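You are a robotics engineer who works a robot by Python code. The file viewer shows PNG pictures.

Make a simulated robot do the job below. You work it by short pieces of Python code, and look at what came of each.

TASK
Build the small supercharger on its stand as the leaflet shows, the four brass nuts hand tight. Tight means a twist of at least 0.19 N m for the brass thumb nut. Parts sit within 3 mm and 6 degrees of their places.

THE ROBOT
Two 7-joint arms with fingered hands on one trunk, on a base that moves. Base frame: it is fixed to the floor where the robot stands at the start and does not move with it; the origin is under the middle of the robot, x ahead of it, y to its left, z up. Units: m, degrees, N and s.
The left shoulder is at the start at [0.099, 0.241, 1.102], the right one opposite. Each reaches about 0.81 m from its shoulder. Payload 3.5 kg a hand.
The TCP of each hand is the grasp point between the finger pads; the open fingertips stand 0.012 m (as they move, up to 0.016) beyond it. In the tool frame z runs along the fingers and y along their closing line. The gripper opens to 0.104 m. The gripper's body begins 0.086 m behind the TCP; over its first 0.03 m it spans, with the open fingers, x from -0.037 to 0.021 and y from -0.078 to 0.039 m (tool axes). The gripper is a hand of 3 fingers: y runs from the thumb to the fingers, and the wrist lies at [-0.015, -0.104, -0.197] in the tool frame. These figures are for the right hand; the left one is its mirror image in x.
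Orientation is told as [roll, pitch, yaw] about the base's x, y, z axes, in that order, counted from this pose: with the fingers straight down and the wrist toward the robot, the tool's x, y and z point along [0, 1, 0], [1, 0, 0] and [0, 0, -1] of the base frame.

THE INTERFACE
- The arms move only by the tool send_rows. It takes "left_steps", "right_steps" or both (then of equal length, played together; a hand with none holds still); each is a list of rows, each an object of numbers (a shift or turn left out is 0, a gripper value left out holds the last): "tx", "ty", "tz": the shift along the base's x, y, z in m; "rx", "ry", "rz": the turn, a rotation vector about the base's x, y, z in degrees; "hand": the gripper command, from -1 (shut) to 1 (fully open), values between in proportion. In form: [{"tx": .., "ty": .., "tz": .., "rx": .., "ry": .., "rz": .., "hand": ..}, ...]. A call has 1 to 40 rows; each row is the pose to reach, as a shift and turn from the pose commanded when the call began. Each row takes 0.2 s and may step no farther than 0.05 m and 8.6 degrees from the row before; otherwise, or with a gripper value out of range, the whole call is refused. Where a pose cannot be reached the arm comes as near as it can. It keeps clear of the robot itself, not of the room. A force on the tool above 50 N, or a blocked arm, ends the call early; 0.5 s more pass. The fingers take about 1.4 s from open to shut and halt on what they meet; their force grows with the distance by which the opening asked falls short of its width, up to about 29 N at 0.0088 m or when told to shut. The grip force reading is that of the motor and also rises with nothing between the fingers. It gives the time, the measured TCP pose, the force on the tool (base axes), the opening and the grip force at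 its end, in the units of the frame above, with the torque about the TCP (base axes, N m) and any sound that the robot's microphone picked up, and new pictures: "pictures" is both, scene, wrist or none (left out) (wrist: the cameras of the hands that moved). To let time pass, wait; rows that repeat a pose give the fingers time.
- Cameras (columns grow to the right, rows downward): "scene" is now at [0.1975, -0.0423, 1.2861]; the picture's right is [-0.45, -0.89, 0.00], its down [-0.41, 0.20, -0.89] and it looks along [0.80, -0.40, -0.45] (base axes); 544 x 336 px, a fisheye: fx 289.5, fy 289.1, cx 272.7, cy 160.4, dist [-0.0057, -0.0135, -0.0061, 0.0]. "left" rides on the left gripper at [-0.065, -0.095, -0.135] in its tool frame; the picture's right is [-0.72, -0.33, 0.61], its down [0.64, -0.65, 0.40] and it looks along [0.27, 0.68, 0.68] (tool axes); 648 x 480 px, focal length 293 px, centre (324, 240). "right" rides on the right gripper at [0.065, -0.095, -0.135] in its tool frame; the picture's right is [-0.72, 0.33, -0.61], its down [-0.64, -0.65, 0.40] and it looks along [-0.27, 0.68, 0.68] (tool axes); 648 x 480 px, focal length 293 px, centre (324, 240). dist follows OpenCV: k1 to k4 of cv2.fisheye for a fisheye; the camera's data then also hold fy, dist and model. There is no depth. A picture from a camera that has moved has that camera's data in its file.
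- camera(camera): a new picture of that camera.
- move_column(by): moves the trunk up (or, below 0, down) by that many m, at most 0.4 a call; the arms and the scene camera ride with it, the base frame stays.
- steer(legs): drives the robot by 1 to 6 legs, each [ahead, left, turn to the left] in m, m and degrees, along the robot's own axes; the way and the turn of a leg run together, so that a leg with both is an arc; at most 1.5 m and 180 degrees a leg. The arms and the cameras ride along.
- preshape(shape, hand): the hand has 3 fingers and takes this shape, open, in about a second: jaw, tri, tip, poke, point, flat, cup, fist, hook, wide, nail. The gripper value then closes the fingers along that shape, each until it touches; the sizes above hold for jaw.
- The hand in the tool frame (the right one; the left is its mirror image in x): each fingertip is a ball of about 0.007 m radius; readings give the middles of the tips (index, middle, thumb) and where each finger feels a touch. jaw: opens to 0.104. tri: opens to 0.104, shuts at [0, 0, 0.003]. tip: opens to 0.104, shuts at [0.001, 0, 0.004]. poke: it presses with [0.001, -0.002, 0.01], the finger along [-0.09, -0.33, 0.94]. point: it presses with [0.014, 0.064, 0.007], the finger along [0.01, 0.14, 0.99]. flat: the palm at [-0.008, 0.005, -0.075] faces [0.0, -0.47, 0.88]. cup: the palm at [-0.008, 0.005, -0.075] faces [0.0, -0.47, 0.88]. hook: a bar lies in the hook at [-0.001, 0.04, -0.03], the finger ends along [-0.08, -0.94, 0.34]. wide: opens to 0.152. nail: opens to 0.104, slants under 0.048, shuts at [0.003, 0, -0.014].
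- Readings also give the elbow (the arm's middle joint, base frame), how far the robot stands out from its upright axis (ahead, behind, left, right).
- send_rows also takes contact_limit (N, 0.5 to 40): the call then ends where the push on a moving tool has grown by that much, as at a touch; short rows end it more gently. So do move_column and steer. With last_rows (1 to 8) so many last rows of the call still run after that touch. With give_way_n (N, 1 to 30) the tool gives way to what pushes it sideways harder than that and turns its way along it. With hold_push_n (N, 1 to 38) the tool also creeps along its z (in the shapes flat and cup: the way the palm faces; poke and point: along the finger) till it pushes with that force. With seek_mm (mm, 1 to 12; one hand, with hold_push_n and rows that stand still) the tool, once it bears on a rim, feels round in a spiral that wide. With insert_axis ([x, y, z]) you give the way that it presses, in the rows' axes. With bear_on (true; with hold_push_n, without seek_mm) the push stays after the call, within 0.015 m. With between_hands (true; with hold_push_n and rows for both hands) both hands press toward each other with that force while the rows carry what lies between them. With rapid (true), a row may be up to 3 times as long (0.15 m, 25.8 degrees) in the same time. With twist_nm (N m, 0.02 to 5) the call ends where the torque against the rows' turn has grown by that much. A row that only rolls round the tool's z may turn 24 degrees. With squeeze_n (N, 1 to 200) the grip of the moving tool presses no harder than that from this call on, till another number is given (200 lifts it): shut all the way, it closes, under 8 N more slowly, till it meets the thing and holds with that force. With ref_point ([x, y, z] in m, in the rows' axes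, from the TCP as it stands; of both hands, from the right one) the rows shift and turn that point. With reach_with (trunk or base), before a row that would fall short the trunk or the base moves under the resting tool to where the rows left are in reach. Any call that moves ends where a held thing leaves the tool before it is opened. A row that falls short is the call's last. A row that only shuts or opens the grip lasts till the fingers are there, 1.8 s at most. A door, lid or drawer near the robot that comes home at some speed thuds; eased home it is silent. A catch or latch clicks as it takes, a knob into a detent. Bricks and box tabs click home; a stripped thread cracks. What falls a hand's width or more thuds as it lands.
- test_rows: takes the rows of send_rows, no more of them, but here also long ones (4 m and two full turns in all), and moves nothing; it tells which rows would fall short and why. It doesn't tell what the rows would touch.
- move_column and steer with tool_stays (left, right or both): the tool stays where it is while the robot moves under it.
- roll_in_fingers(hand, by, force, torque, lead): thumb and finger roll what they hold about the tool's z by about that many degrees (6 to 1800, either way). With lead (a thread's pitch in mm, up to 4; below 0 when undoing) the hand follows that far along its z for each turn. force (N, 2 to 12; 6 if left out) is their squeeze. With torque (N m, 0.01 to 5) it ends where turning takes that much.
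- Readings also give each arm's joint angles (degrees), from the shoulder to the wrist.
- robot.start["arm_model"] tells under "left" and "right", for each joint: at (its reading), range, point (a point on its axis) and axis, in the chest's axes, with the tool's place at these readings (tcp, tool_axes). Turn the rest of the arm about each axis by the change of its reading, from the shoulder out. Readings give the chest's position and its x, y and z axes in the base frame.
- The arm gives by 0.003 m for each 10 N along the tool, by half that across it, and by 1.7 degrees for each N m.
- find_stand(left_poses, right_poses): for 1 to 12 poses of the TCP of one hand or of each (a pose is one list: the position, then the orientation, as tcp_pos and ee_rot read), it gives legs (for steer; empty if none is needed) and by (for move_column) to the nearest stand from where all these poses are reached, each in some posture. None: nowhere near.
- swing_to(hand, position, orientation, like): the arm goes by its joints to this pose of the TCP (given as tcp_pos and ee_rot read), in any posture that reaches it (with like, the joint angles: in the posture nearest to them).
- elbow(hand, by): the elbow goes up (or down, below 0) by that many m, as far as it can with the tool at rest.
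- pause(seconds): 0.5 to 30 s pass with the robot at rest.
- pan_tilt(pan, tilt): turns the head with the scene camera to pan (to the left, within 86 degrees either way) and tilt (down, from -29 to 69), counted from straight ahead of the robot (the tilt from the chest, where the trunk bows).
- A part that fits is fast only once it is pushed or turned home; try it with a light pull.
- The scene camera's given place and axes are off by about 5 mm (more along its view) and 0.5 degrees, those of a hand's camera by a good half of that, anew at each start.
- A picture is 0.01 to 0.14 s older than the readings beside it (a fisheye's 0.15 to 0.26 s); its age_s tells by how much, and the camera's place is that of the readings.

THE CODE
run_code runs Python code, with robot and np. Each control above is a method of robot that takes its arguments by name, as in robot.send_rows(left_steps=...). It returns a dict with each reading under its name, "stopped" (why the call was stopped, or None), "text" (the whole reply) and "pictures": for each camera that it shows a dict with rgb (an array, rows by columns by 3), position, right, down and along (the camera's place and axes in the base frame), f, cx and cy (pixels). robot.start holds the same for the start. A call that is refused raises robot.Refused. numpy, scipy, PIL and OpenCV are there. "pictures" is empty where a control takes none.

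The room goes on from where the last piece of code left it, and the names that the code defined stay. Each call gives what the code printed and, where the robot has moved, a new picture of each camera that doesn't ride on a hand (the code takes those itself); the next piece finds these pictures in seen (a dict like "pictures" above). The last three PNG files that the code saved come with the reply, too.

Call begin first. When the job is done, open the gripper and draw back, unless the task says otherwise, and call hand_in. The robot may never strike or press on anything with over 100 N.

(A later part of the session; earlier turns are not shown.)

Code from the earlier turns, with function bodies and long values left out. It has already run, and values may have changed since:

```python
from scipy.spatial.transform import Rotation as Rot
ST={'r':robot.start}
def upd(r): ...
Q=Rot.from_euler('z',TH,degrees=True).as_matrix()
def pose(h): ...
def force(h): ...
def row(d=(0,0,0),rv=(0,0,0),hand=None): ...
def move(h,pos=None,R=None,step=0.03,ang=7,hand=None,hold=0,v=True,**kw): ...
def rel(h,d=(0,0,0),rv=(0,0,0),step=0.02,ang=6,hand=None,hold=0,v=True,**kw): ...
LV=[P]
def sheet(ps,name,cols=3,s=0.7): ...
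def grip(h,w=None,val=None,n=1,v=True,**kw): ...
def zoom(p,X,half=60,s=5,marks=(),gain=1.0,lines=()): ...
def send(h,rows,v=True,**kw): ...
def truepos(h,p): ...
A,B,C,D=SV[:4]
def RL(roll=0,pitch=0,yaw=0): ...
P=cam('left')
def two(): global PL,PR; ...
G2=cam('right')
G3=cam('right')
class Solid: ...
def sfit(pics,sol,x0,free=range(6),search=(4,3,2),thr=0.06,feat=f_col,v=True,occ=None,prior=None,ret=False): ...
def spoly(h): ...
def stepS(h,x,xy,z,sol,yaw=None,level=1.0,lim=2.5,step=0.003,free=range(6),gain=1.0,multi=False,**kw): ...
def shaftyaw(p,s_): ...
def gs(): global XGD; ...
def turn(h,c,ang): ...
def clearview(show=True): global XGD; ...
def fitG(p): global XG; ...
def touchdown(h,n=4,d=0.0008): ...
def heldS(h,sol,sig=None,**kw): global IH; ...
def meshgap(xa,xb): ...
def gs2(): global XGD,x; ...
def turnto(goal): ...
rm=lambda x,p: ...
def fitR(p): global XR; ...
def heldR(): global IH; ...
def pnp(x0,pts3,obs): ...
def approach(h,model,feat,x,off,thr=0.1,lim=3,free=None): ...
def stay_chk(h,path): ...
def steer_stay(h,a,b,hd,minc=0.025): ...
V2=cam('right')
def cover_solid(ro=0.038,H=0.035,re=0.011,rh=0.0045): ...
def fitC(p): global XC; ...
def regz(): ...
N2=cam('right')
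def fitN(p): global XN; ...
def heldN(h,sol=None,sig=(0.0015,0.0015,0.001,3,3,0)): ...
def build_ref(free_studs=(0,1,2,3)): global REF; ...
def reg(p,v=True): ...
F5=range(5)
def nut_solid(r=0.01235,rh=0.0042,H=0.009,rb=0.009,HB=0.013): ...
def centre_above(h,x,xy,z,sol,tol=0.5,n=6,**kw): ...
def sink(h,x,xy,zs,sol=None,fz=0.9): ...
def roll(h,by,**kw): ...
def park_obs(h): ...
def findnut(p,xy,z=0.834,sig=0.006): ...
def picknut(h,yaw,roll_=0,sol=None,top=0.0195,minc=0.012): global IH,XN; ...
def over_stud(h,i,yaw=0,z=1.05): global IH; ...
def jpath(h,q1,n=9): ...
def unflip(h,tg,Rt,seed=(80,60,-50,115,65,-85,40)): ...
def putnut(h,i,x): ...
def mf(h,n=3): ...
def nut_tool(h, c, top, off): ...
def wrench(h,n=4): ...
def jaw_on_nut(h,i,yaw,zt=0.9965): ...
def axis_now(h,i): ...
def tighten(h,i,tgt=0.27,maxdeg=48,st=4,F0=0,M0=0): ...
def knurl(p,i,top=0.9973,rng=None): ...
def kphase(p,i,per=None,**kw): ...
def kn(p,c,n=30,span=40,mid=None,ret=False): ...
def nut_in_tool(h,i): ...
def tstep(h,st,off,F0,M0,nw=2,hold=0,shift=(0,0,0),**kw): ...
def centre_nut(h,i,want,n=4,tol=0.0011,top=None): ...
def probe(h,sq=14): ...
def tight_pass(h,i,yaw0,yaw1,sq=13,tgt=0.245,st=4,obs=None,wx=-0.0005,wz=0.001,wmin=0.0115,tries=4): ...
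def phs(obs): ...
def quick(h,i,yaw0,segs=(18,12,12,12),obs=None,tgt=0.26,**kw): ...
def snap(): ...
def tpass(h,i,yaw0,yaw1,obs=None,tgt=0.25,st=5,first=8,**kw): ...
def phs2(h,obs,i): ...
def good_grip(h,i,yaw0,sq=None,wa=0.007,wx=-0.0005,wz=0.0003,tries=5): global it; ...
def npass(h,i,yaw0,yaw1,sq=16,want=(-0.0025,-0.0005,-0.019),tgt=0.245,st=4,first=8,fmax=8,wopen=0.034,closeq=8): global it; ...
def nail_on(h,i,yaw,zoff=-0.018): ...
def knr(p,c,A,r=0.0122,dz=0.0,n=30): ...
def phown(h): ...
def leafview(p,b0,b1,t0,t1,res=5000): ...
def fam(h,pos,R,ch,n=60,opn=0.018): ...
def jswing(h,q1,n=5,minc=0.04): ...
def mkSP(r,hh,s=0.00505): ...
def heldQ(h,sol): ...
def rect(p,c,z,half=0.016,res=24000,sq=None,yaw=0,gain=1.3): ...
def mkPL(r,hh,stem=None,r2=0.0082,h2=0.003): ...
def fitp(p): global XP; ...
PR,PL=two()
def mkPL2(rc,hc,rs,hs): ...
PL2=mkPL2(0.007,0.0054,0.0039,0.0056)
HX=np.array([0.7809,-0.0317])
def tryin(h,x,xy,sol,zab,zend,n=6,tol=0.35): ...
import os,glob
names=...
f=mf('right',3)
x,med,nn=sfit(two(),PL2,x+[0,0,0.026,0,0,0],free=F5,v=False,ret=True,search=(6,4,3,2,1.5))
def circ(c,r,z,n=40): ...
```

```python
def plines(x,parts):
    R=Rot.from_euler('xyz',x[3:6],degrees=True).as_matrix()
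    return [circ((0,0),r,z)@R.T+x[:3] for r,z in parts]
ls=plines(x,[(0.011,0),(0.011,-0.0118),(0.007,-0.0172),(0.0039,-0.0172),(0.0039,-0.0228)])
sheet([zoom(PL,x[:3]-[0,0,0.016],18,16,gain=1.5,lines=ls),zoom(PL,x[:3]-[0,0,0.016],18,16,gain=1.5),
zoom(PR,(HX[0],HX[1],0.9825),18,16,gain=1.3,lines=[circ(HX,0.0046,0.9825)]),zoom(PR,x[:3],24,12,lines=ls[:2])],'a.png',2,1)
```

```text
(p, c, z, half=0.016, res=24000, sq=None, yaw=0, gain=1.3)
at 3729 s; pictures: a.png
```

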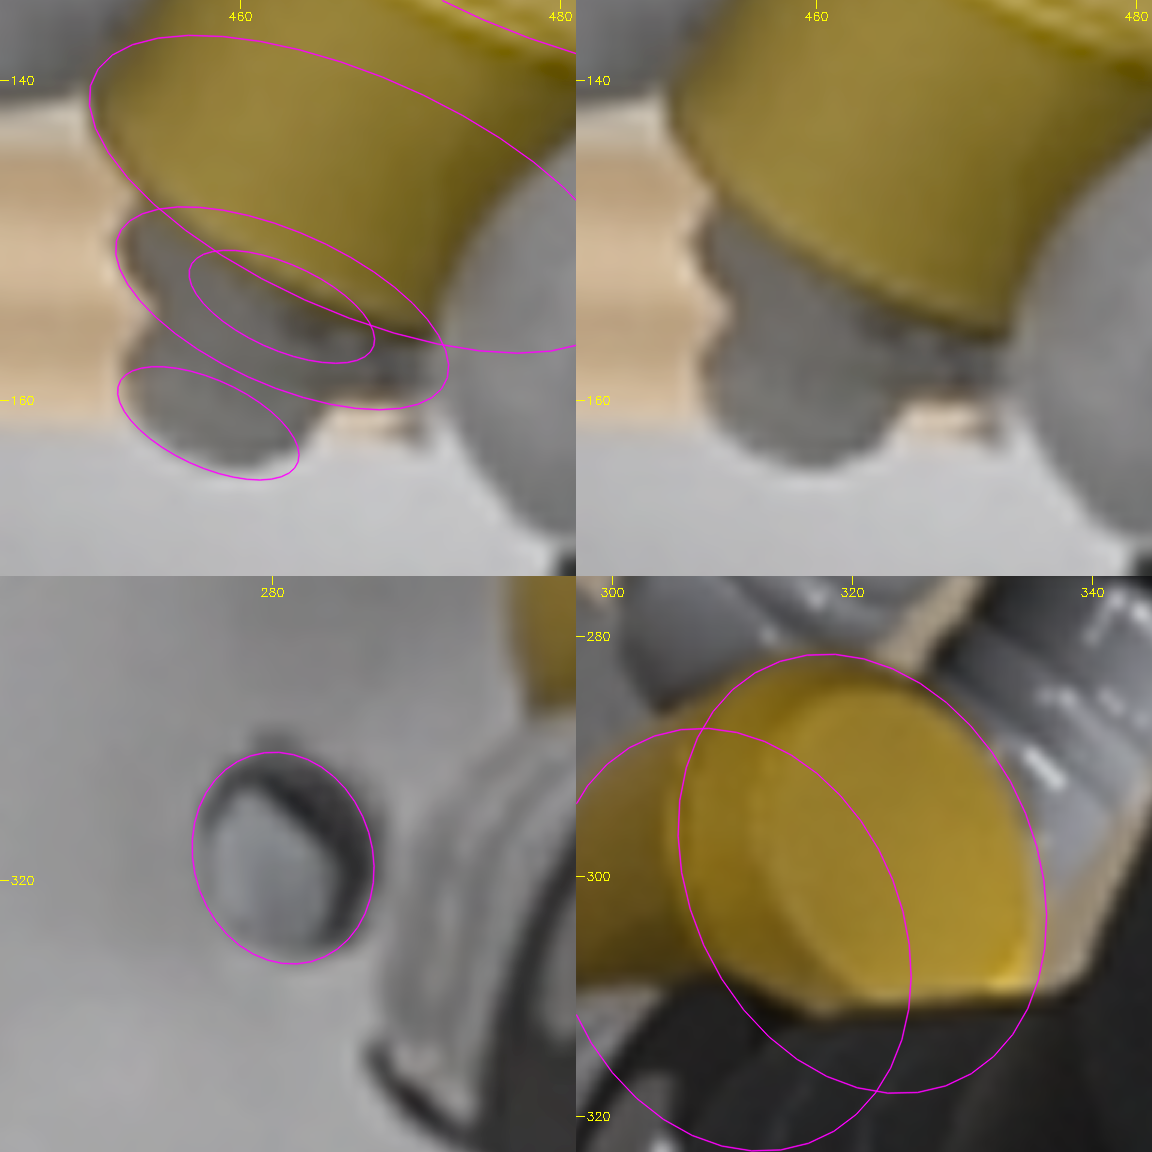

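```python
def tipof(x,L=0.0228): return x[:3]+Rot.from_euler('xyz',x[3:6],degrees=True).as_matrix()@[0,0,-L]
xy=np.array(HX[:2])+[0.0008,0.0004]
x,ok=stepS('right',x,xy,1.015,PL2,level=0.8,step=0.004,lim=None,free=F5)
x,ok=stepS('right',x,xy,1.010,PL2,level=0.5,step=0.003,lim=None,free=F5,gain=0.8)
x,ok=stepS('right',x,xy,1.008,PL2,level=0.3,step=0.003,lim=None,free=F5,gain=0.8)
f0=mf('right',4);print('free',f0)
ims=[]
for k in range(9):
    f=mf('right',3)-f0
    d=np.zeros(3)
    if f[2]<1.0: d[2]=-0.0008
    else:
        n=np.linalg.norm(f[:2]); d[2]=-0.0003 if f[2]<3 else 0
        if n>0.4: d[:2]=f[:2]/n*0.0004
    r=rel('right',d,v=False);f=mf('right',3)-f0
    x,med,nn=sfit(two(),PL2,x+np.r_[d,0,0,0]*0.7,free=F5,v=False,ret=True,search=(4,3,2,1.5))
    print((d*1000).round(1),'tip',((tipof(x)[:2]-HX[:2])*1000).round(1),x[2].round(4),x[3:5].round(1),f.round(1),ST['r']['right_width'])
    ims.append(zoom(PL,(HX[0],HX[1],0.986),16,11,gain=1.5))
    if x[2]<1.003 or np.abs(x[3:5]).max()>5 or f[2]>4.5:break
sheet(ims,'a.png',3,1)
```

```text
[0.1 0.2] 1.017 [-0.  -0.4  2.8] 0.31 [105, 128] F [-0.5  0.5 -0.5] 0.0156 4.2
[-1.1  0.3] 1.009 [-0.3  0.3  2.8] 0.39 [100, 127] F [ 0.5 -0.   0.3] 0.0156 4.0
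[-0.1  0.2] 1.0077 [-0.9  1.8  2.8] 0.35 [99, 133] F [-2.2  0.   1.3] 0.0156 3.6
free [-1.6531 -0.1064  0.9   ]
[ 0.   0.  -0.8] tip [-0.1  0.4] 1.0068 [-1.8  0.7] [ 1.4  0.1 -0.2] 0.0161
[ 0.   0.  -0.8] tip [ 0.1 -0. ] 1.0063 [-1.  1.] [ 1.4 -0.4  0.5] 0.0162
[ 0.   0.  -0.8] tip [ 0.2 -0.1] 1.0059 [-0.2 -0.3] [2.6 0.2 1.2] 0.0161
[ 0.4  0.  -0.3] tip [-0.  -0.2] 1.0056 [-2.  -0.1] [0.7 0.1 1.8] 0.0139
[ 0.4  0.1 -0.3] tip [-0.3 -0.1] 1.0056 [-2.5  1.2] [-0.1 -0.4  1.3] 0.0139
[ 0.   0.  -0.3] tip [-0.3 -0.3] 1.0056 [-1.2  2.2] [-0.1  0.5  1.8] 0.0159
[ 0.   0.  -0.3] tip [-0.1  0.1] 1.0058 [-0.4  2. ] [0.2 0.1 1.8] 0.0162
[ 0.4  0.2 -0.3] tip [-0.   0.9] 1.006 [-0.9  1.6] [-0.1 -0.7  1.6] 0.0162
[-0.3 -0.3 -0.3] tip [-0.5  0.1] 1.0057 [-3.6  3.9] [-0.8  0.   2.9] 0.0163
at 3750 s; pictures: scene, a.png
```

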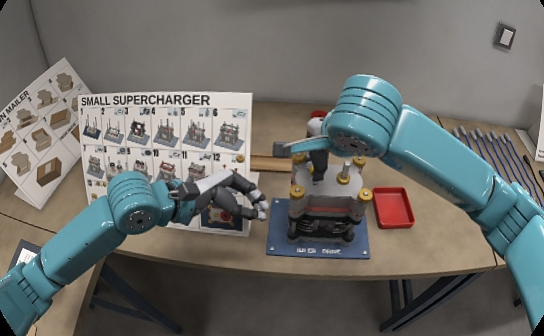

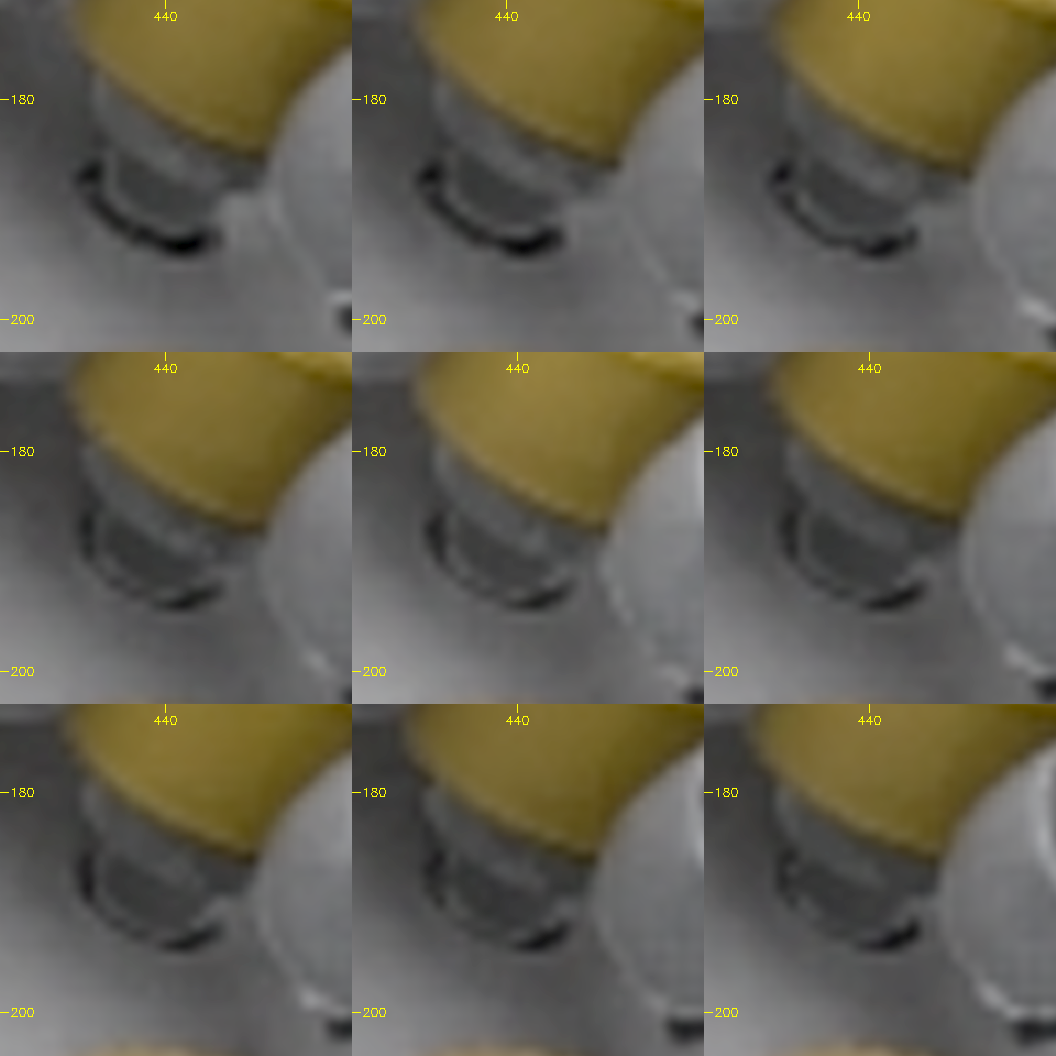

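```python
print('head off',((x[:2]-HX[:2])*1000).round(1))
ims=[]
for k in range(3):
    d=np.r_[(HX[:2]-x[:2])*0.7,0.0003 if k==0 else 0]
    if np.linalg.norm(d[:2])<0.0003:break
    r=rel('right',d,v=False);f=mf('right',3)
    x,med,nn=sfit(two(),PL2,x,free=F5,v=False,ret=True,search=(4,3,2,1.5))
    print((d*1000).round(1),'tip',((tipof(x)[:2]-HX[:2])*1000).round(1),x[2].round(4),x[3:5].round(1),f.round(1),ST['r']['right_width'],pose('right')[0])
for k in range(5):
    d=np.r_[(HX[:2]-x[:2])*0.4,-0.0006]
    r=rel('right',d,v=False);f=mf('right',3)
    x,med,nn=sfit(two(),PL2,x,free=F5,v=False,ret=True,search=(4,3,2,1.5))
    print((d*1000).round(1),'tip',((tipof(x)[:2]-HX[:2])*1000).round(1),x[2].round(4),x[3:5].round(1),f.round(1),ST['r']['right_width'],pose('right')[0],ST['r'].get('right_touch'))
    ims.append(zoom(PL,(HX[0],HX[1],0.99),26,7,gain=1.5))
    if x[2]<1.003 or np.abs(x[3:5]).max()>6 or f[2]>7.5:break
sheet(ims,'a.png',3,1)
```

```text
head off [0.9 1.6]
[-0.7 -1.1  0.3] tip [-0.6  0. ] 1.0057 [-1.6  3. ] [-0.9  0.6  2.7] 0.0163 [ 0.7828 -0.0296  0.9995]
[-0.4 -0.5  0. ] tip [-0.4  0.7] 1.0058 [1.9 2.2] [-0.8  0.9  2.3] 0.0163 [ 0.7828 -0.0303  0.9998]
[-0.4  0.   0. ] tip [-0.3  0.3] 1.0055 [1.6 2.4] [-0.6  1.   3. ] 0.0163 [ 0.7828 -0.0303  0.9998]
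[-0.3  0.1 -0.6] tip [-0.2  0.5] 1.0055 [2.1 1.9] [-0.5  0.9  2.9] 0.0163 [ 0.7828 -0.0304  0.9998] [[0.0032, 0.0085, 0.0036], [-0.0082, 0.0088, 0.0046], [-0.0013, -0.0106, 0.0031]]
[-0.3  0.1 -0.6] tip [ 0.2 -0. ] 1.0051 [1.1 1.5] [-0.5  0.6  3.8] 0.0169 [ 0.7828 -0.0303  0.9994] [[0.0029, 0.0095, 0.0039], [-0.0081, 0.0091, 0.0039], [-0.0021, -0.0108, 0.0021]]
[-0.3  0.2 -0.6] tip [ 0.2 -0.1] 1.0052 [0.9 0.2] [0.5 0.5 3.5] 0.017 [ 0.7823 -0.0304  0.9992] [[0.0032, 0.0091, 0.0045], [-0.0083, 0.0086, 0.0045], [-0.0005, -0.0114, 0.0026]]
[-0.1  0.2 -0.6] tip [ 0.5 -0.4] 1.0048 [ 0.3 -0.3] [1.2 0.8 5.2] 0.0171 [ 0.7822 -0.0304  0.9988] [[0.0028, 0.0092, 0.0041], [-0.0081, 0.01, 0.0047], [-0.001, -0.0111, 0.0033]]
[-0.2  0.2 -0.6] tip [ 0.1 -0.3] 1.005 [-0.3  0.3] [1.2 0.6 5. ] 0.0171 [ 0.7821 -0.0304  0.9988] [[0.0026, 0.0088, 0.0037], [-0.0086, 0.0085, 0.0042], [-0.0014, -0.0112, 0.0024]]
at 3759 s; pictures: scene, a.png
```

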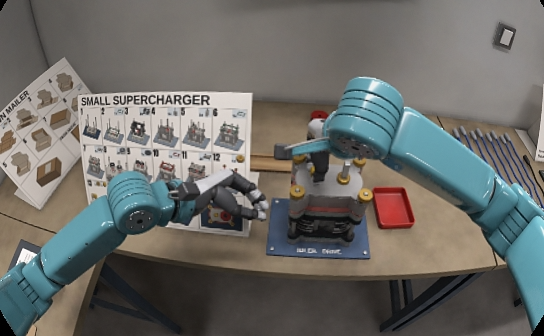

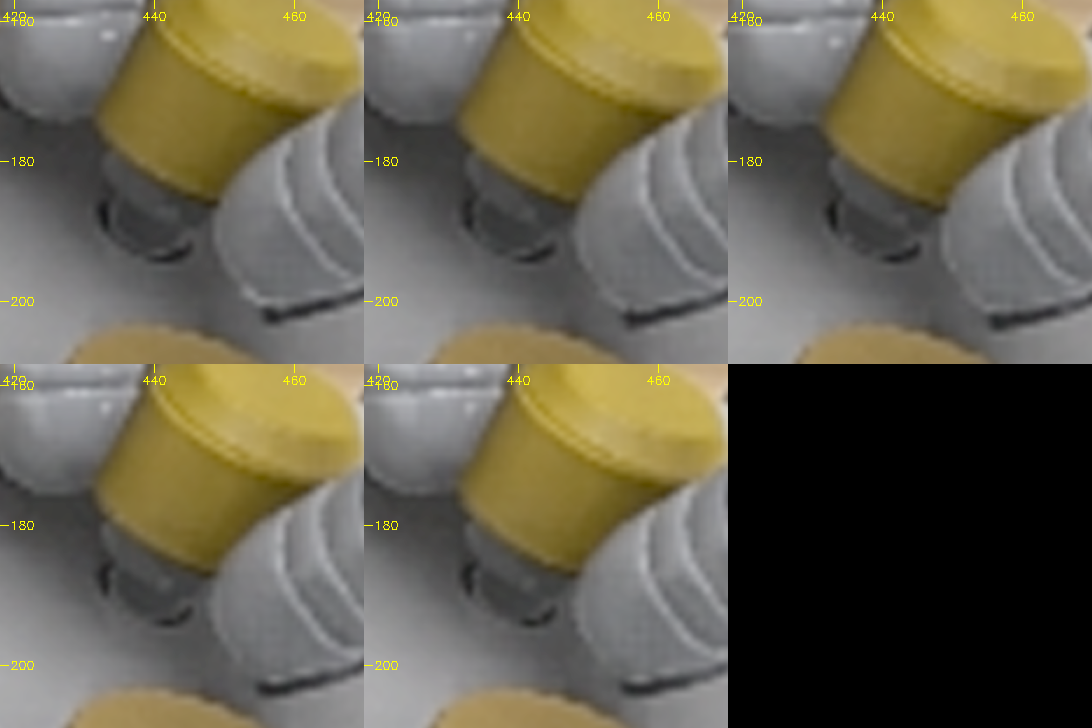

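```python
ims=[]
for k in range(8):
    d=np.r_[(HX[:2]-x[:2])*0.3,-0.0007]
    r=rel('right',d,v=False);s1='sound' in r['text'];f=mf('right',3)
    x,med,nn=sfit(two(),PL2,x-[0,0,0.0003,0,0,0],free=F5,v=False,ret=True,search=(6,4,3,2,1.5))
    print((d*1000).round(1),'tip',((tipof(x)[:2]-HX[:2])*1000).round(1),x[2].round(4),x[3:5].round(1),round(med,2),f.round(1),ST['r']['right_width'],pose('right')[0],s1)
    ims.append(zoom(PL,(HX[0],HX[1],0.99),26,7,gain=1.5))
    if x[2]<1.003 or np.abs(x[3:5]).max()>6 or f[2]>10.5 or pose('right')[0][2]<0.9965:break
sheet(ims,'a.png',3,1)
```

```text
[-0.1  0.1 -0.7] tip [ 0.2 -0.1] 1.0051 [ 0.1 -0.4] 0.37 [1.1 0.5 5.3] 0.0172 [ 0.7821 -0.0303  0.9987] False
[-0.   0.  -0.7] tip [ 0.4 -0.3] 1.0046 [-0.4 -0.3] 0.37 [1.5 0.3 6.6] 0.0173 [ 0.7813 -0.0295  0.997 ] False
[-0.1  0.  -0.7] tip [0.4 0.1] 1.0047 [-0.  -0.8] 0.36 [1.  0.4 5.2] 0.0157 [ 0.7807 -0.0289  0.9955] False
at 3762 s; pictures: scene, a.png
```

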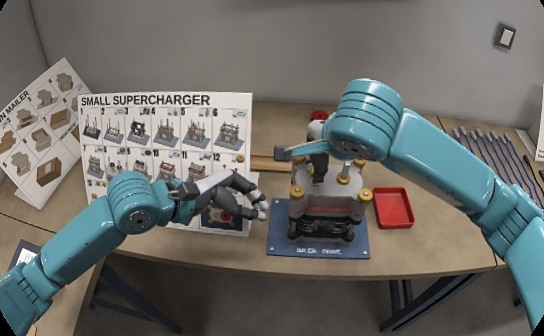

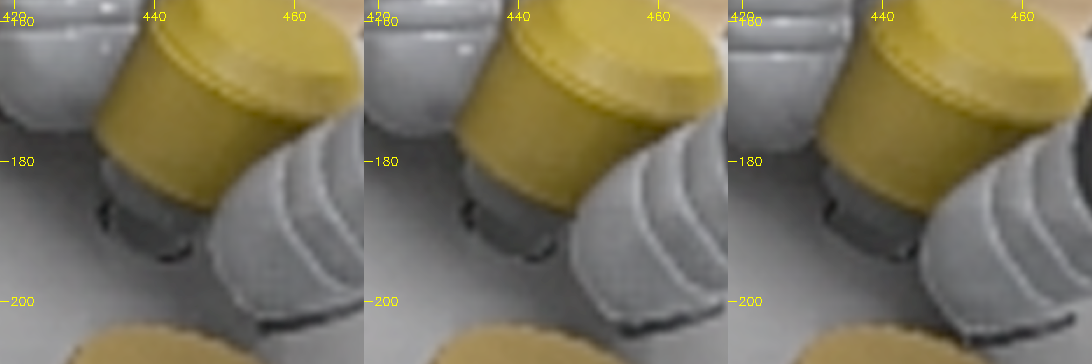

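```python
r=rel('right',(0,0,0.0012),v=False);f=mf('right',3)
x,med,nn=sfit(two(),PL2,x,free=F5,v=False,ret=True,search=(6,4,3,2,1.5))
print('tip',((tipof(x)[:2]-HX[:2])*1000).round(1),x[2].round(4),x[3:5].round(1),round(med,2),f.round(1),ST['r']['right_width'],pose('right')[0])
sheet([P,C,V2],'b.png',3,1)
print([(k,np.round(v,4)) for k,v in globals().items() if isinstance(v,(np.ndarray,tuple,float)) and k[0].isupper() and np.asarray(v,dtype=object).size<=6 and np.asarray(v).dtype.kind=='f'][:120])
```

```text
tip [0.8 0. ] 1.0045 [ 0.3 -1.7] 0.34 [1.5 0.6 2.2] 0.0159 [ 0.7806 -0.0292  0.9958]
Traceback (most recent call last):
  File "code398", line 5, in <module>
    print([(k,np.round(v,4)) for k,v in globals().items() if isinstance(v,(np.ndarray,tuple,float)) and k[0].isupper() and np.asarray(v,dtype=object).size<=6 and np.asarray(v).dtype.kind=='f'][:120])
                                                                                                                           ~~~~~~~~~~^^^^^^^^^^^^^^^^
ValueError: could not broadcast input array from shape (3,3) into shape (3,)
at 3763 s; pictures: scene, b.png
```

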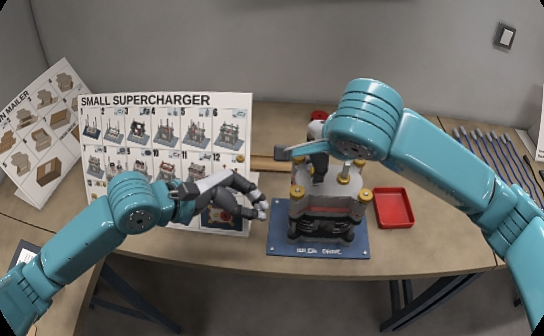

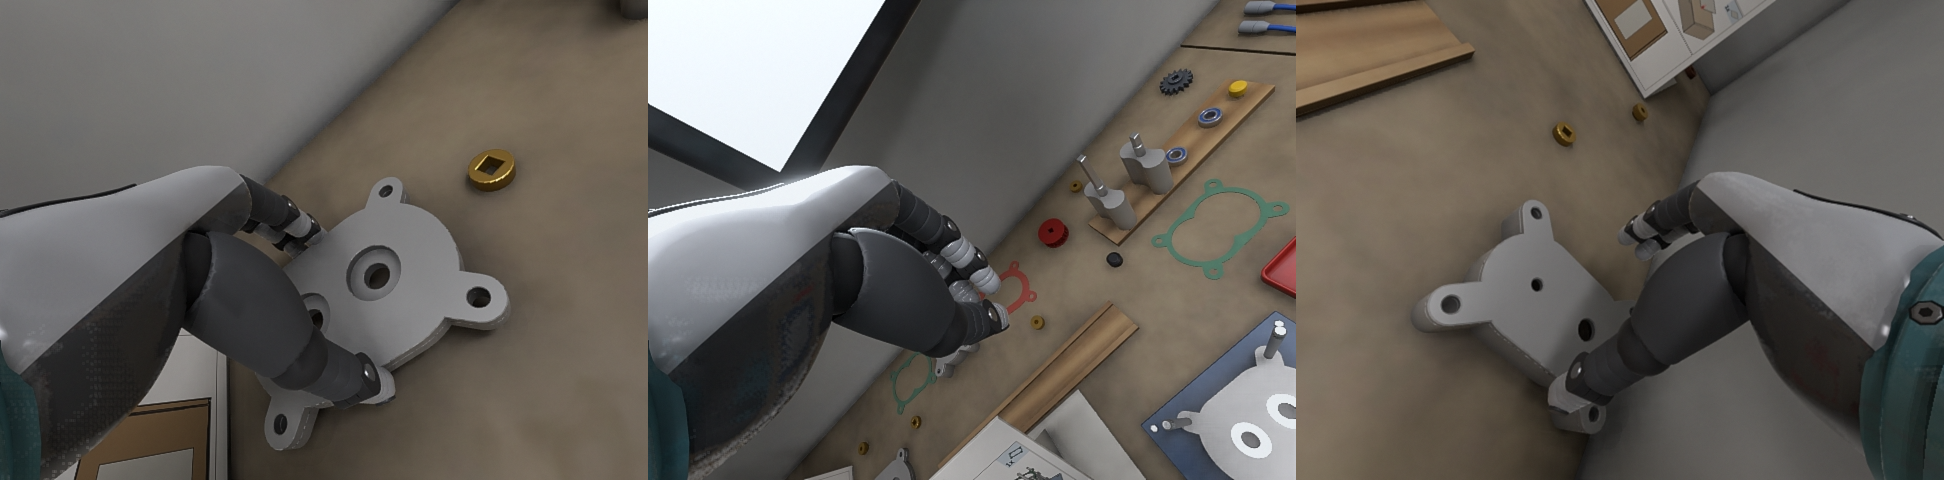

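```python
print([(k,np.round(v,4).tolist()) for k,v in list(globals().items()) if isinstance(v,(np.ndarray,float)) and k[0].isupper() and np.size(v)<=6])
sheet([zoom(V2,(241,285),16,14,gain=1.3),zoom(C,(590,88),20,11,gain=1.2),zoom(C,(488,150),28,8,gain=1.2),zoom(N2,(315,200),28,8,gain=1.2),zoom(G2,(185,338),40,5,gain=1.2),zoom(G3,(75,205),40,5,gain=1.2)],'b.png',3,1)
```

```text
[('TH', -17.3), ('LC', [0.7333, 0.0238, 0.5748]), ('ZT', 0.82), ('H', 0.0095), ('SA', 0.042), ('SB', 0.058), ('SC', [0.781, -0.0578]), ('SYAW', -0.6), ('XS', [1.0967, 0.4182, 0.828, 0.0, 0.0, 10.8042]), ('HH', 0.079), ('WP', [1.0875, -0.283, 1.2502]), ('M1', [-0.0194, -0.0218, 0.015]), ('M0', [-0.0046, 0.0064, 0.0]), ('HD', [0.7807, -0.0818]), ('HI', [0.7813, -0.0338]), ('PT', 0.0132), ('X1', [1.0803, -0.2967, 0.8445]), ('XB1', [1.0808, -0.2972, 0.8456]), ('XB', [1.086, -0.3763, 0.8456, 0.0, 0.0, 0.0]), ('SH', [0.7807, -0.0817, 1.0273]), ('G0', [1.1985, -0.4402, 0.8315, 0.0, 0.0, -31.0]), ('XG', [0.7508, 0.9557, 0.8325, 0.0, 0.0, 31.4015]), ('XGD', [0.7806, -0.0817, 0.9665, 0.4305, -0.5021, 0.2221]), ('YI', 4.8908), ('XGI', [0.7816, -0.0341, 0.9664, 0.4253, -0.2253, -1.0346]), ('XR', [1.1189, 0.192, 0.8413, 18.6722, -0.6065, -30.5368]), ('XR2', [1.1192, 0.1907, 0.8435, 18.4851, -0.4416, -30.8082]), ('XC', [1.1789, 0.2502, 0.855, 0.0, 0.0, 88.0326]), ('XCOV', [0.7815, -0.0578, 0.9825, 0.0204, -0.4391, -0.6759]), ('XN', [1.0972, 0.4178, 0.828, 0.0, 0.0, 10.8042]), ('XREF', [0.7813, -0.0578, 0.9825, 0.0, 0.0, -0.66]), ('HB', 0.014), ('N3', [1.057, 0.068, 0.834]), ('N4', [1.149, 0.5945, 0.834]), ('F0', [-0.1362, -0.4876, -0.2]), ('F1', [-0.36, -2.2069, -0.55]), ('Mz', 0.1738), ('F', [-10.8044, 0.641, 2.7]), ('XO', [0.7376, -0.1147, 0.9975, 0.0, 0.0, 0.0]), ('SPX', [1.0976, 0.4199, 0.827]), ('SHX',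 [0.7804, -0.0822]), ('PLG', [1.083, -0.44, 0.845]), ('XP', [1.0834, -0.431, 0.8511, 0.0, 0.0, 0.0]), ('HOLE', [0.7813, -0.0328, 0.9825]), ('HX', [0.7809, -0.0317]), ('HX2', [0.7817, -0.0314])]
at 3763 s; pictures: b.png
```

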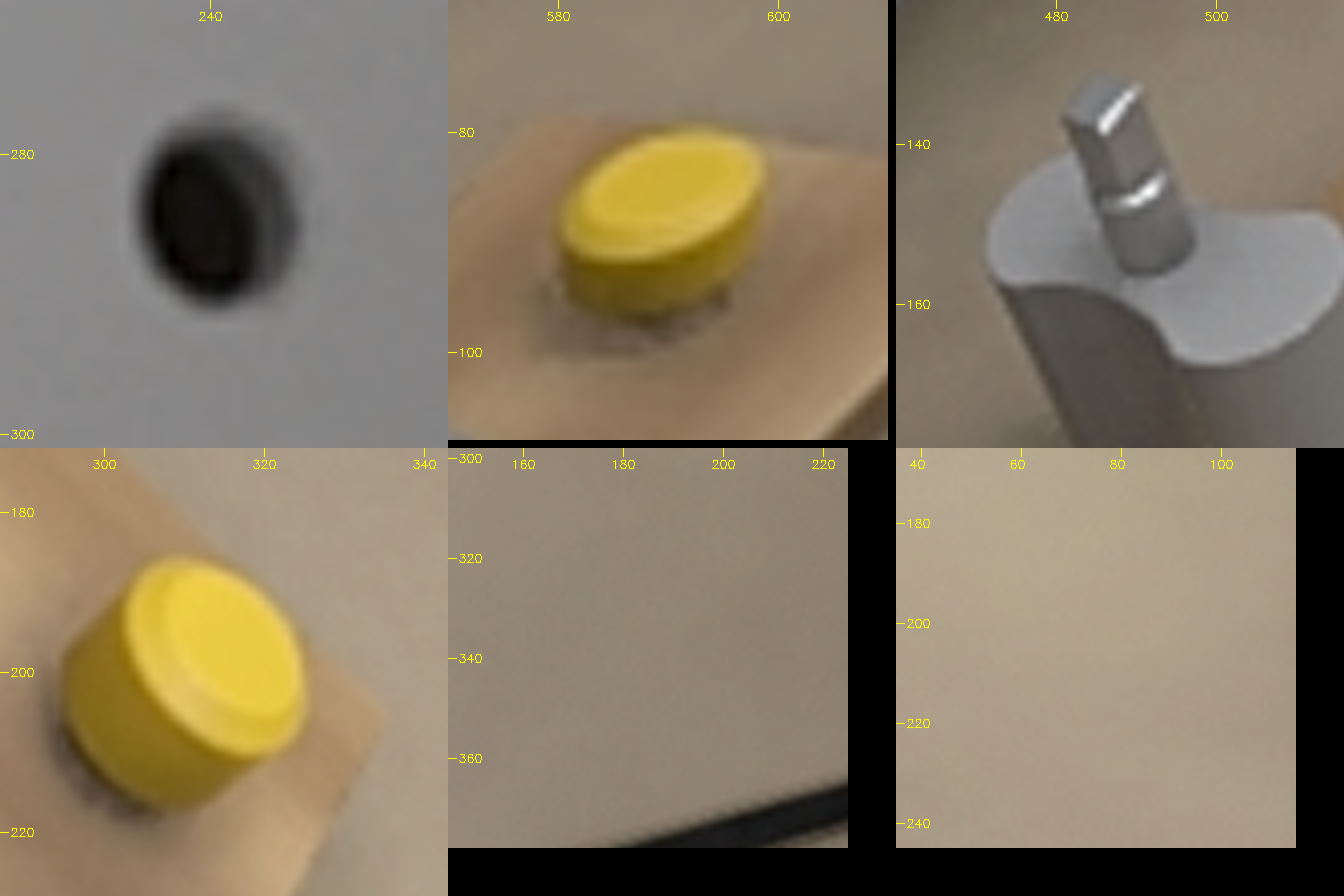

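```python
ims=[zoom(PL,(HX[0],HX[1],0.993),30,6,gain=1.5)]
r=rel('right',(0.0003,0,0.0005),v=False)
for w in (0.0205,):
    grip('right',w,n=2);f=mf('right',3)
    x,med,nn=sfit(two(),PL2,x,free=F5,v=False,ret=True,search=(6,4,3,2,1.5))
    print('tip',((tipof(x)[:2]-HX[:2])*1000).round(1),x[2].round(4),x[3:5].round(1),round(med,2),f.round(1),ST['r']['right_width'],pose('right')[0],ST['r'].get('right_touch'))
    ims+=[zoom(PL,(HX[0],HX[1],0.993),30,6,gain=1.5),zoom(PR,(HX[0],HX[1],0.993),30,6,gain=1.5)]
sheet(ims,'a.png',3,1)
```

```text
w 0.0181 gf 0.0 tips [[0.0058, 0.0161, 0.0055], [-0.0106, 0.0156, 0.0051], [-0.0006, -0.0181, 0.0029]] {}
tip [ 1.5 -0. ] 1.0042 [-0.3 -2.9] 0.34 [-0.1 -0.   0.2] 0.0177 [ 0.781  -0.0289  0.9958] [None, None, [-0.0015, -0.0106, 0.0024]]
at 3765 s; pictures: scene, a.png
```

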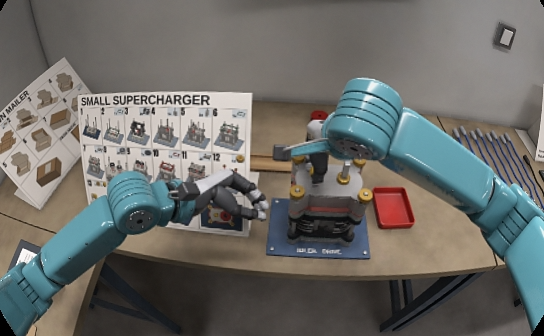

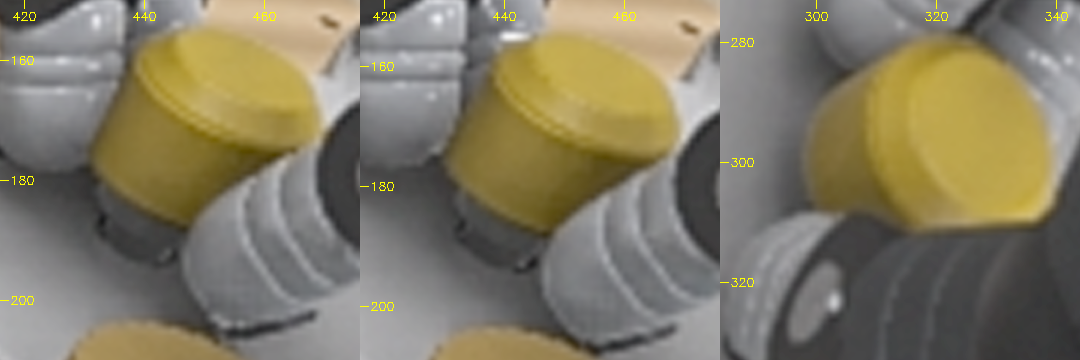

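```python
ims=[]
for w in (0.0245,0.029):
    grip('right',w,n=2);f=mf('right',3)
    x,med,nn=sfit(two(),PL2,x,free=F5,v=False,ret=True,search=(6,4,3,2,1.5))
    print('tip',((tipof(x)[:2]-HX[:2])*1000).round(1),x[2].round(4),x[3:5].round(1),round(med,2),f.round(1),ST['r']['right_width'],pose('right')[0],ST['r'].get('right_touch'))
    ims+=[zoom(PL,(HX[0],HX[1],0.993),30,8,gain=1.5),zoom(PR,(HX[0],HX[1],0.993),30,8,gain=1.5)]
    if np.abs(x[3:5]).max()>6:break
sheet(ims,'a.png',2,1)
```

```text
w 0.0231 gf 0.1 tips [[0.0059, 0.0187, 0.005], [-0.0111, 0.0197, 0.0049], [0.0, -0.0197, 0.0034]] {}
tip [ 1.6 -0.5] 1.0039 [-1.6 -1.5] 0.38 [ 0.1 -0.1  0. ] 0.0233 [ 0.7812 -0.029   0.9958] None
w 0.0287 gf 0.1 tips [[0.0058, 0.0211, 0.0044], [-0.0112, 0.0209, 0.0035], [-0.0007, -0.0225, 0.0022]] {}
tip [1.7 0.8] 1.0045 [-0.  -2.2] 0.35 [-0.2 -0.  -0.1] 0.0287 [ 0.7812 -0.029   0.9958] None
at 3768 s; pictures: scene, a.png
```

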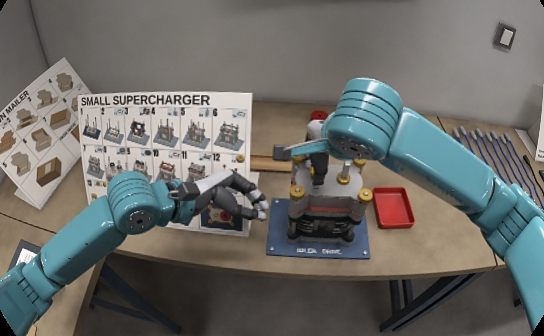

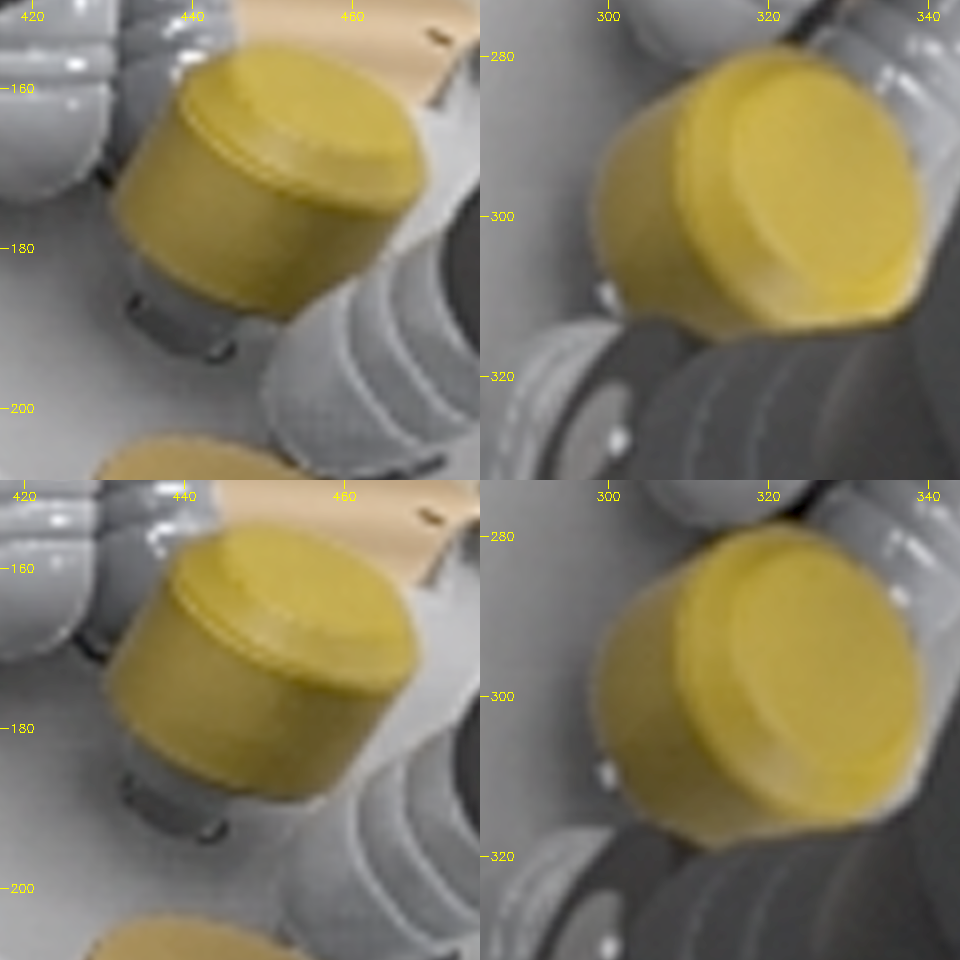

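```python
grip('right',0.036,n=2,v=False)
rel('right',(0,0,0.008),step=0.004,v=False);rel('right',(0,0,0.05),step=0.015,v=False)
r=upd(robot.preshape(shape='poke',hand='right'));print(r['right_fingertips'],pose('right')[0])
x,med,nn=sfit(two(),PL2,x,free=F5,v=False,ret=True,search=(6,4,3,2,1.5))
print('tip',((tipof(x)[:2]-HX[:2])*1000).round(1),x[:3].round(4),x[3:5].round(1),round(med,2),nn)
ls=plines(x,[(0.011,0),(0.011,-0.0118),(0.007,-0.0172)])+[circ(HX,0.0046,0.9825)]
sheet([zoom(PL,(HX[0],HX[1],0.993),24,11,gain=1.5),zoom(PL,(HX[0],HX[1],0.993),24,11,gain=1.5,lines=ls),zoom(PR,(HX[0],HX[1],0.993),24,11,gain=1.5),zoom(PR,(HX[0],HX[1],0.993),88,3,gain=1.2)],'a.png',2,1)
```

```text
[[0.002, 0.0039, 0.0039], [-0.0083, -0.0024, -0.0452], [0.0122, 0.0009, -0.0361]] [ 0.7817 -0.0295  1.0514]
tip [ 1.7 -0. ] [ 0.7814 -0.0307  1.0044] [-2.8 -2.8] 0.37 [91, 133]
at 3773 s; pictures: scene, a.png
```

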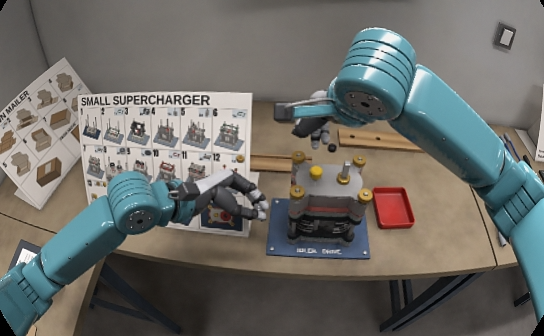

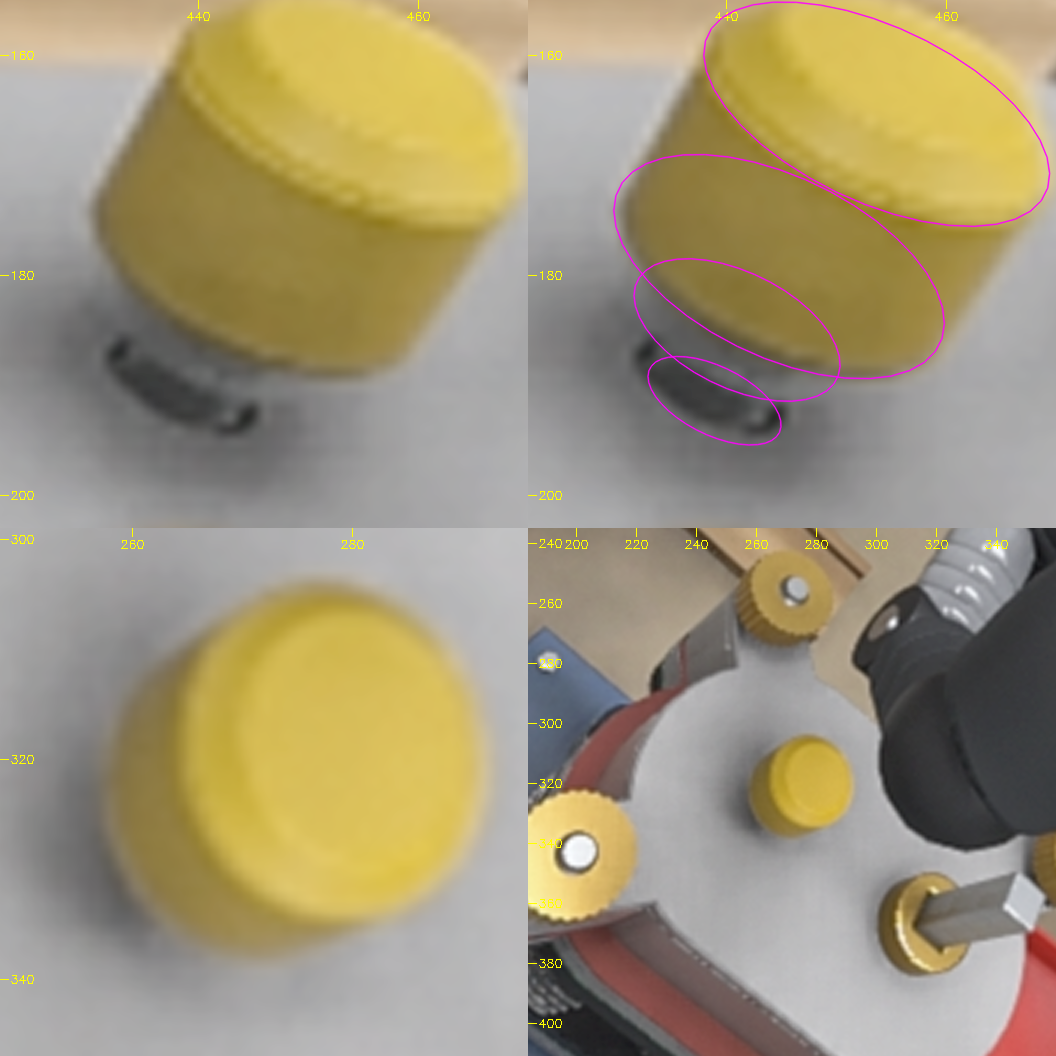

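```python
p0,R0_=pose('right');t=truepos('right',PR);off=t-p0;print('off',off, Rot.from_matrix(R0_@RL(0,0,0).T).as_euler('xyz',degrees=True))
tgt=np.array([x[0]-0.001,x[1]-0.0015,1.026])
move('right',tgt-off,RL(0,0,0),step=0.01,v=False)
two();t=truepos('right',PR);print('true',t)
rel('right',np.r_[(tgt-t)[:2]*0.8,-0.003],v=False)
r=rel('right',(0,0,-0.010),step=0.001,contact_limit=2.5,v=False);f=mf('right',3)
x,med,nn=sfit(two(),PL2,x,free=F5,v=False,ret=True,search=(6,4,3,2,1.5))
print(x[:3].round(4),x[3:5].round(1),round(med,2),f.round(1),truepos('right',PR),ST['r'].get('right_touch'))
sheet([zoom(PL,(HX[0],HX[1],1.0),40,7,gain=1.3),zoom(PR,(HX[0],HX[1],1.0),40,7,gain=1.3)],'a.png',2,1)
```

```text
off [ 0.0008  0.0003 -0.0009] [2.4 0.2 4.9]
true [ 0.7812 -0.0328  1.027 ]
r [ 0.778  -0.0316  1.0176] [0.4 0.  0.4] F [0.2 0.5 1.7] M [ 0.01 -0.03 -0.01] w 0.0 gf 0.0 q [  72   18  -64  110   35 -104   70] STOP stopped in row 10 (right hand): the force on the tool changed by as much as was asked; the commanded pose now lies on the row's line, as far along as the tool got
   > right_touch: [[0.0056, 0.0039, 0.011], -, -] | right joints allow a turn about the tool's z of: [130.0, -170.0] | stops so far: 1 | stopped in row 10 (right hand): the force on the tool changed by as much as was asked; the commanded pose now lies on the row's line, as far along as the tool got
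[ 0.7828 -0.0311  1.004 ] [-3.8  3.1] 0.34 [-0.   0.2  1.4] [ 0.7806 -0.0316  1.0182] [[0.005, 0.0036, 0.0108], None, None]
at 3778 s; pictures: scene, a.png
```

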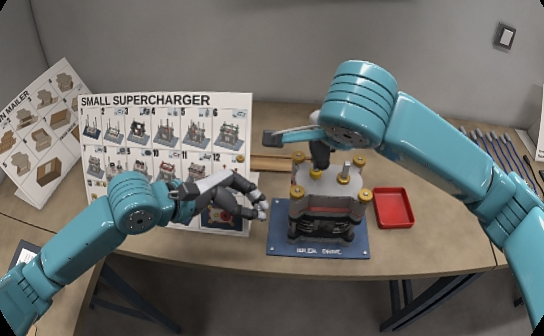

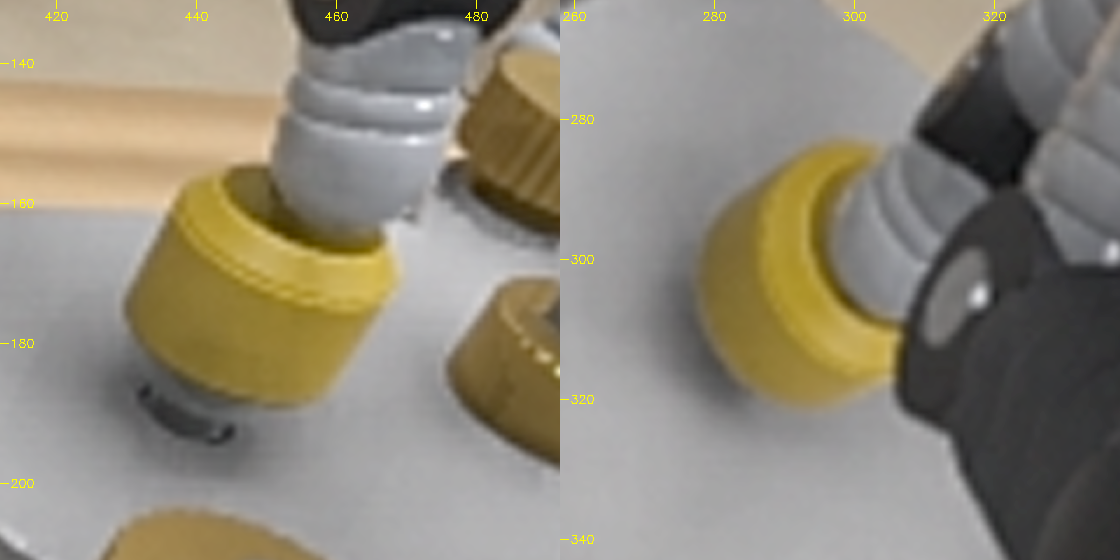

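```python
rel('right',(0,0,0.003),v=False);rel('right',(-0.003,-0.0025,0),v=False)
x,med,nn=sfit(two(),PL2,x,free=F5,v=False,ret=True,search=(6,4,3,2,1.5));print(x[:3].round(4),x[3:5].round(1),truepos('right',PR))
r=rel('right',(0,0,-0.006),step=0.001,contact_limit=2.5,v=False)
ims=[]
for N in (5,9):
    r=send('right',[row()]*6,hold_push_n=N,insert_axis=[0,0,-1],v=False);f=Q.T@np.array(r['right_mean force']) if 'right_mean force' in r else force('right')
    x,med,nn=sfit(two(),PL2,x,free=F5,v=False,ret=True,search=(6,4,3,2,1.5))
    print(N,x[:3].round(4),x[3:5].round(1),round(med,2),f.round(1),truepos('right',PR),ST['r'].get('right_touch'),r['stopped'],'sound' in r['text'])
    ims+=[zoom(PL,(HX[0],HX[1],0.995),30,8,gain=1.3)]
    if np.abs(x[3:5]).max()>7 or x[2]<1.001:break
print(r['text'])
sheet(ims,'a.png',2,1)
```

```text
[ 0.7824 -0.0311  1.0042] [-4.   2.2] [ 0.7774 -0.0337  1.0204]
r [ 0.7761 -0.0339  1.0167] [0.3 0.1 0.4] F [-0.   0.1  0.4] M [-0.03  0.01  0.01] w 0.0 gf 0.1 q [  72   18  -64  111   35 -104   70] STOP stopped in row 6 (right hand): the force on the tool changed by as much as was asked; the commanded pose now lies on the row's line, as far along as the tool got
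   > right_touch: [[0.0048, 0.0038, 0.0118], -, -] | right joints allow a turn about the tool's z of: [120.0, -170.0] | stops so far: 1 | stopped in row 6 (right hand): the force on the tool changed by as much as was asked; the commanded pose now lies on the row's line, as far along as the tool got
5 [ 0.7808 -0.03    1.0035] [-7.  -1.5] 0.4 [-0.7  0.5  4.4] [ 0.7777 -0.0342  1.0166] [[0.0058, 0.0018, 0.0111], None, None] None False
time: 3782.3
left_tcp_pos: [0.7116, -0.1575, 0.9493]
left_ee_rot: [-52.3, 6.4, -17.8]
left_wrist_force: [-0.4, 0.6, -0.7]
left_mean force: [-0.04, 0.04, -0.02]
left_moment: [-0.01, -0.01, 0.02]
left_width: 0.0059
left_finger_force: 0.1
left_shape: jaw
left_fingertips: [[-0.0063, 0.0088, 0.0047], [0.0108, 0.0103, 0.0036], [-0.0001, -0.011, 0.0029]]
left_joint angles: [27.7, 40.1, -39.1, 122.4, 43.9, -51.1, 73.9]
left_elbow: [0.5605, 0.2764, 1.0022]
right_tcp_pos: [0.7317, -0.2642, 1.0158]
right_ee_rot: [0.5, -0.2, -16.9]
right_wrist_force: [1.2, -0.3, 3.5]
right_mean force: [-0.54, 0.68, 4.37]
right_moment: [0.02, -0.03, 0.01]
right_width: 0.0
right_finger_force: 0.0
right_shape: poke
right_fingertips: [[0.0022, -0.0002, 0.0035], [-0.009, -0.0045, -0.0468], [0.0057, -0.0027, -0.0409]]
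right_touch: [[0.0058, 0.0018, 0.0111], -, -]
right_joint angles: [71.4, 18.5, -64.2, 111.2, 34.5, -104.0, 70.2]
right_elbow: [0.4973, -0.4735, 1.1082]
right joints allow a turn about the tool's z of: [120.0, -170.0]
trunk travel left (down, up): [-0.319, 0.435]
robot x, y, heading: [0.2735, -0.0732, -17.9]
stands out: [0.535, 0.24, 0.496, 0.377]
chest position: [0.3118, -0.0875, 1.2247]
chest axes: [[0.9466, -0.3021, -0.1124], [0.304, 0.9527, 0.0], [0.1071, -0.0341, 0.9937]]
head pan, tilt: [5.1, 45.0]
stops so far: 1
at 3782 s; pictures: scene, a.png
```

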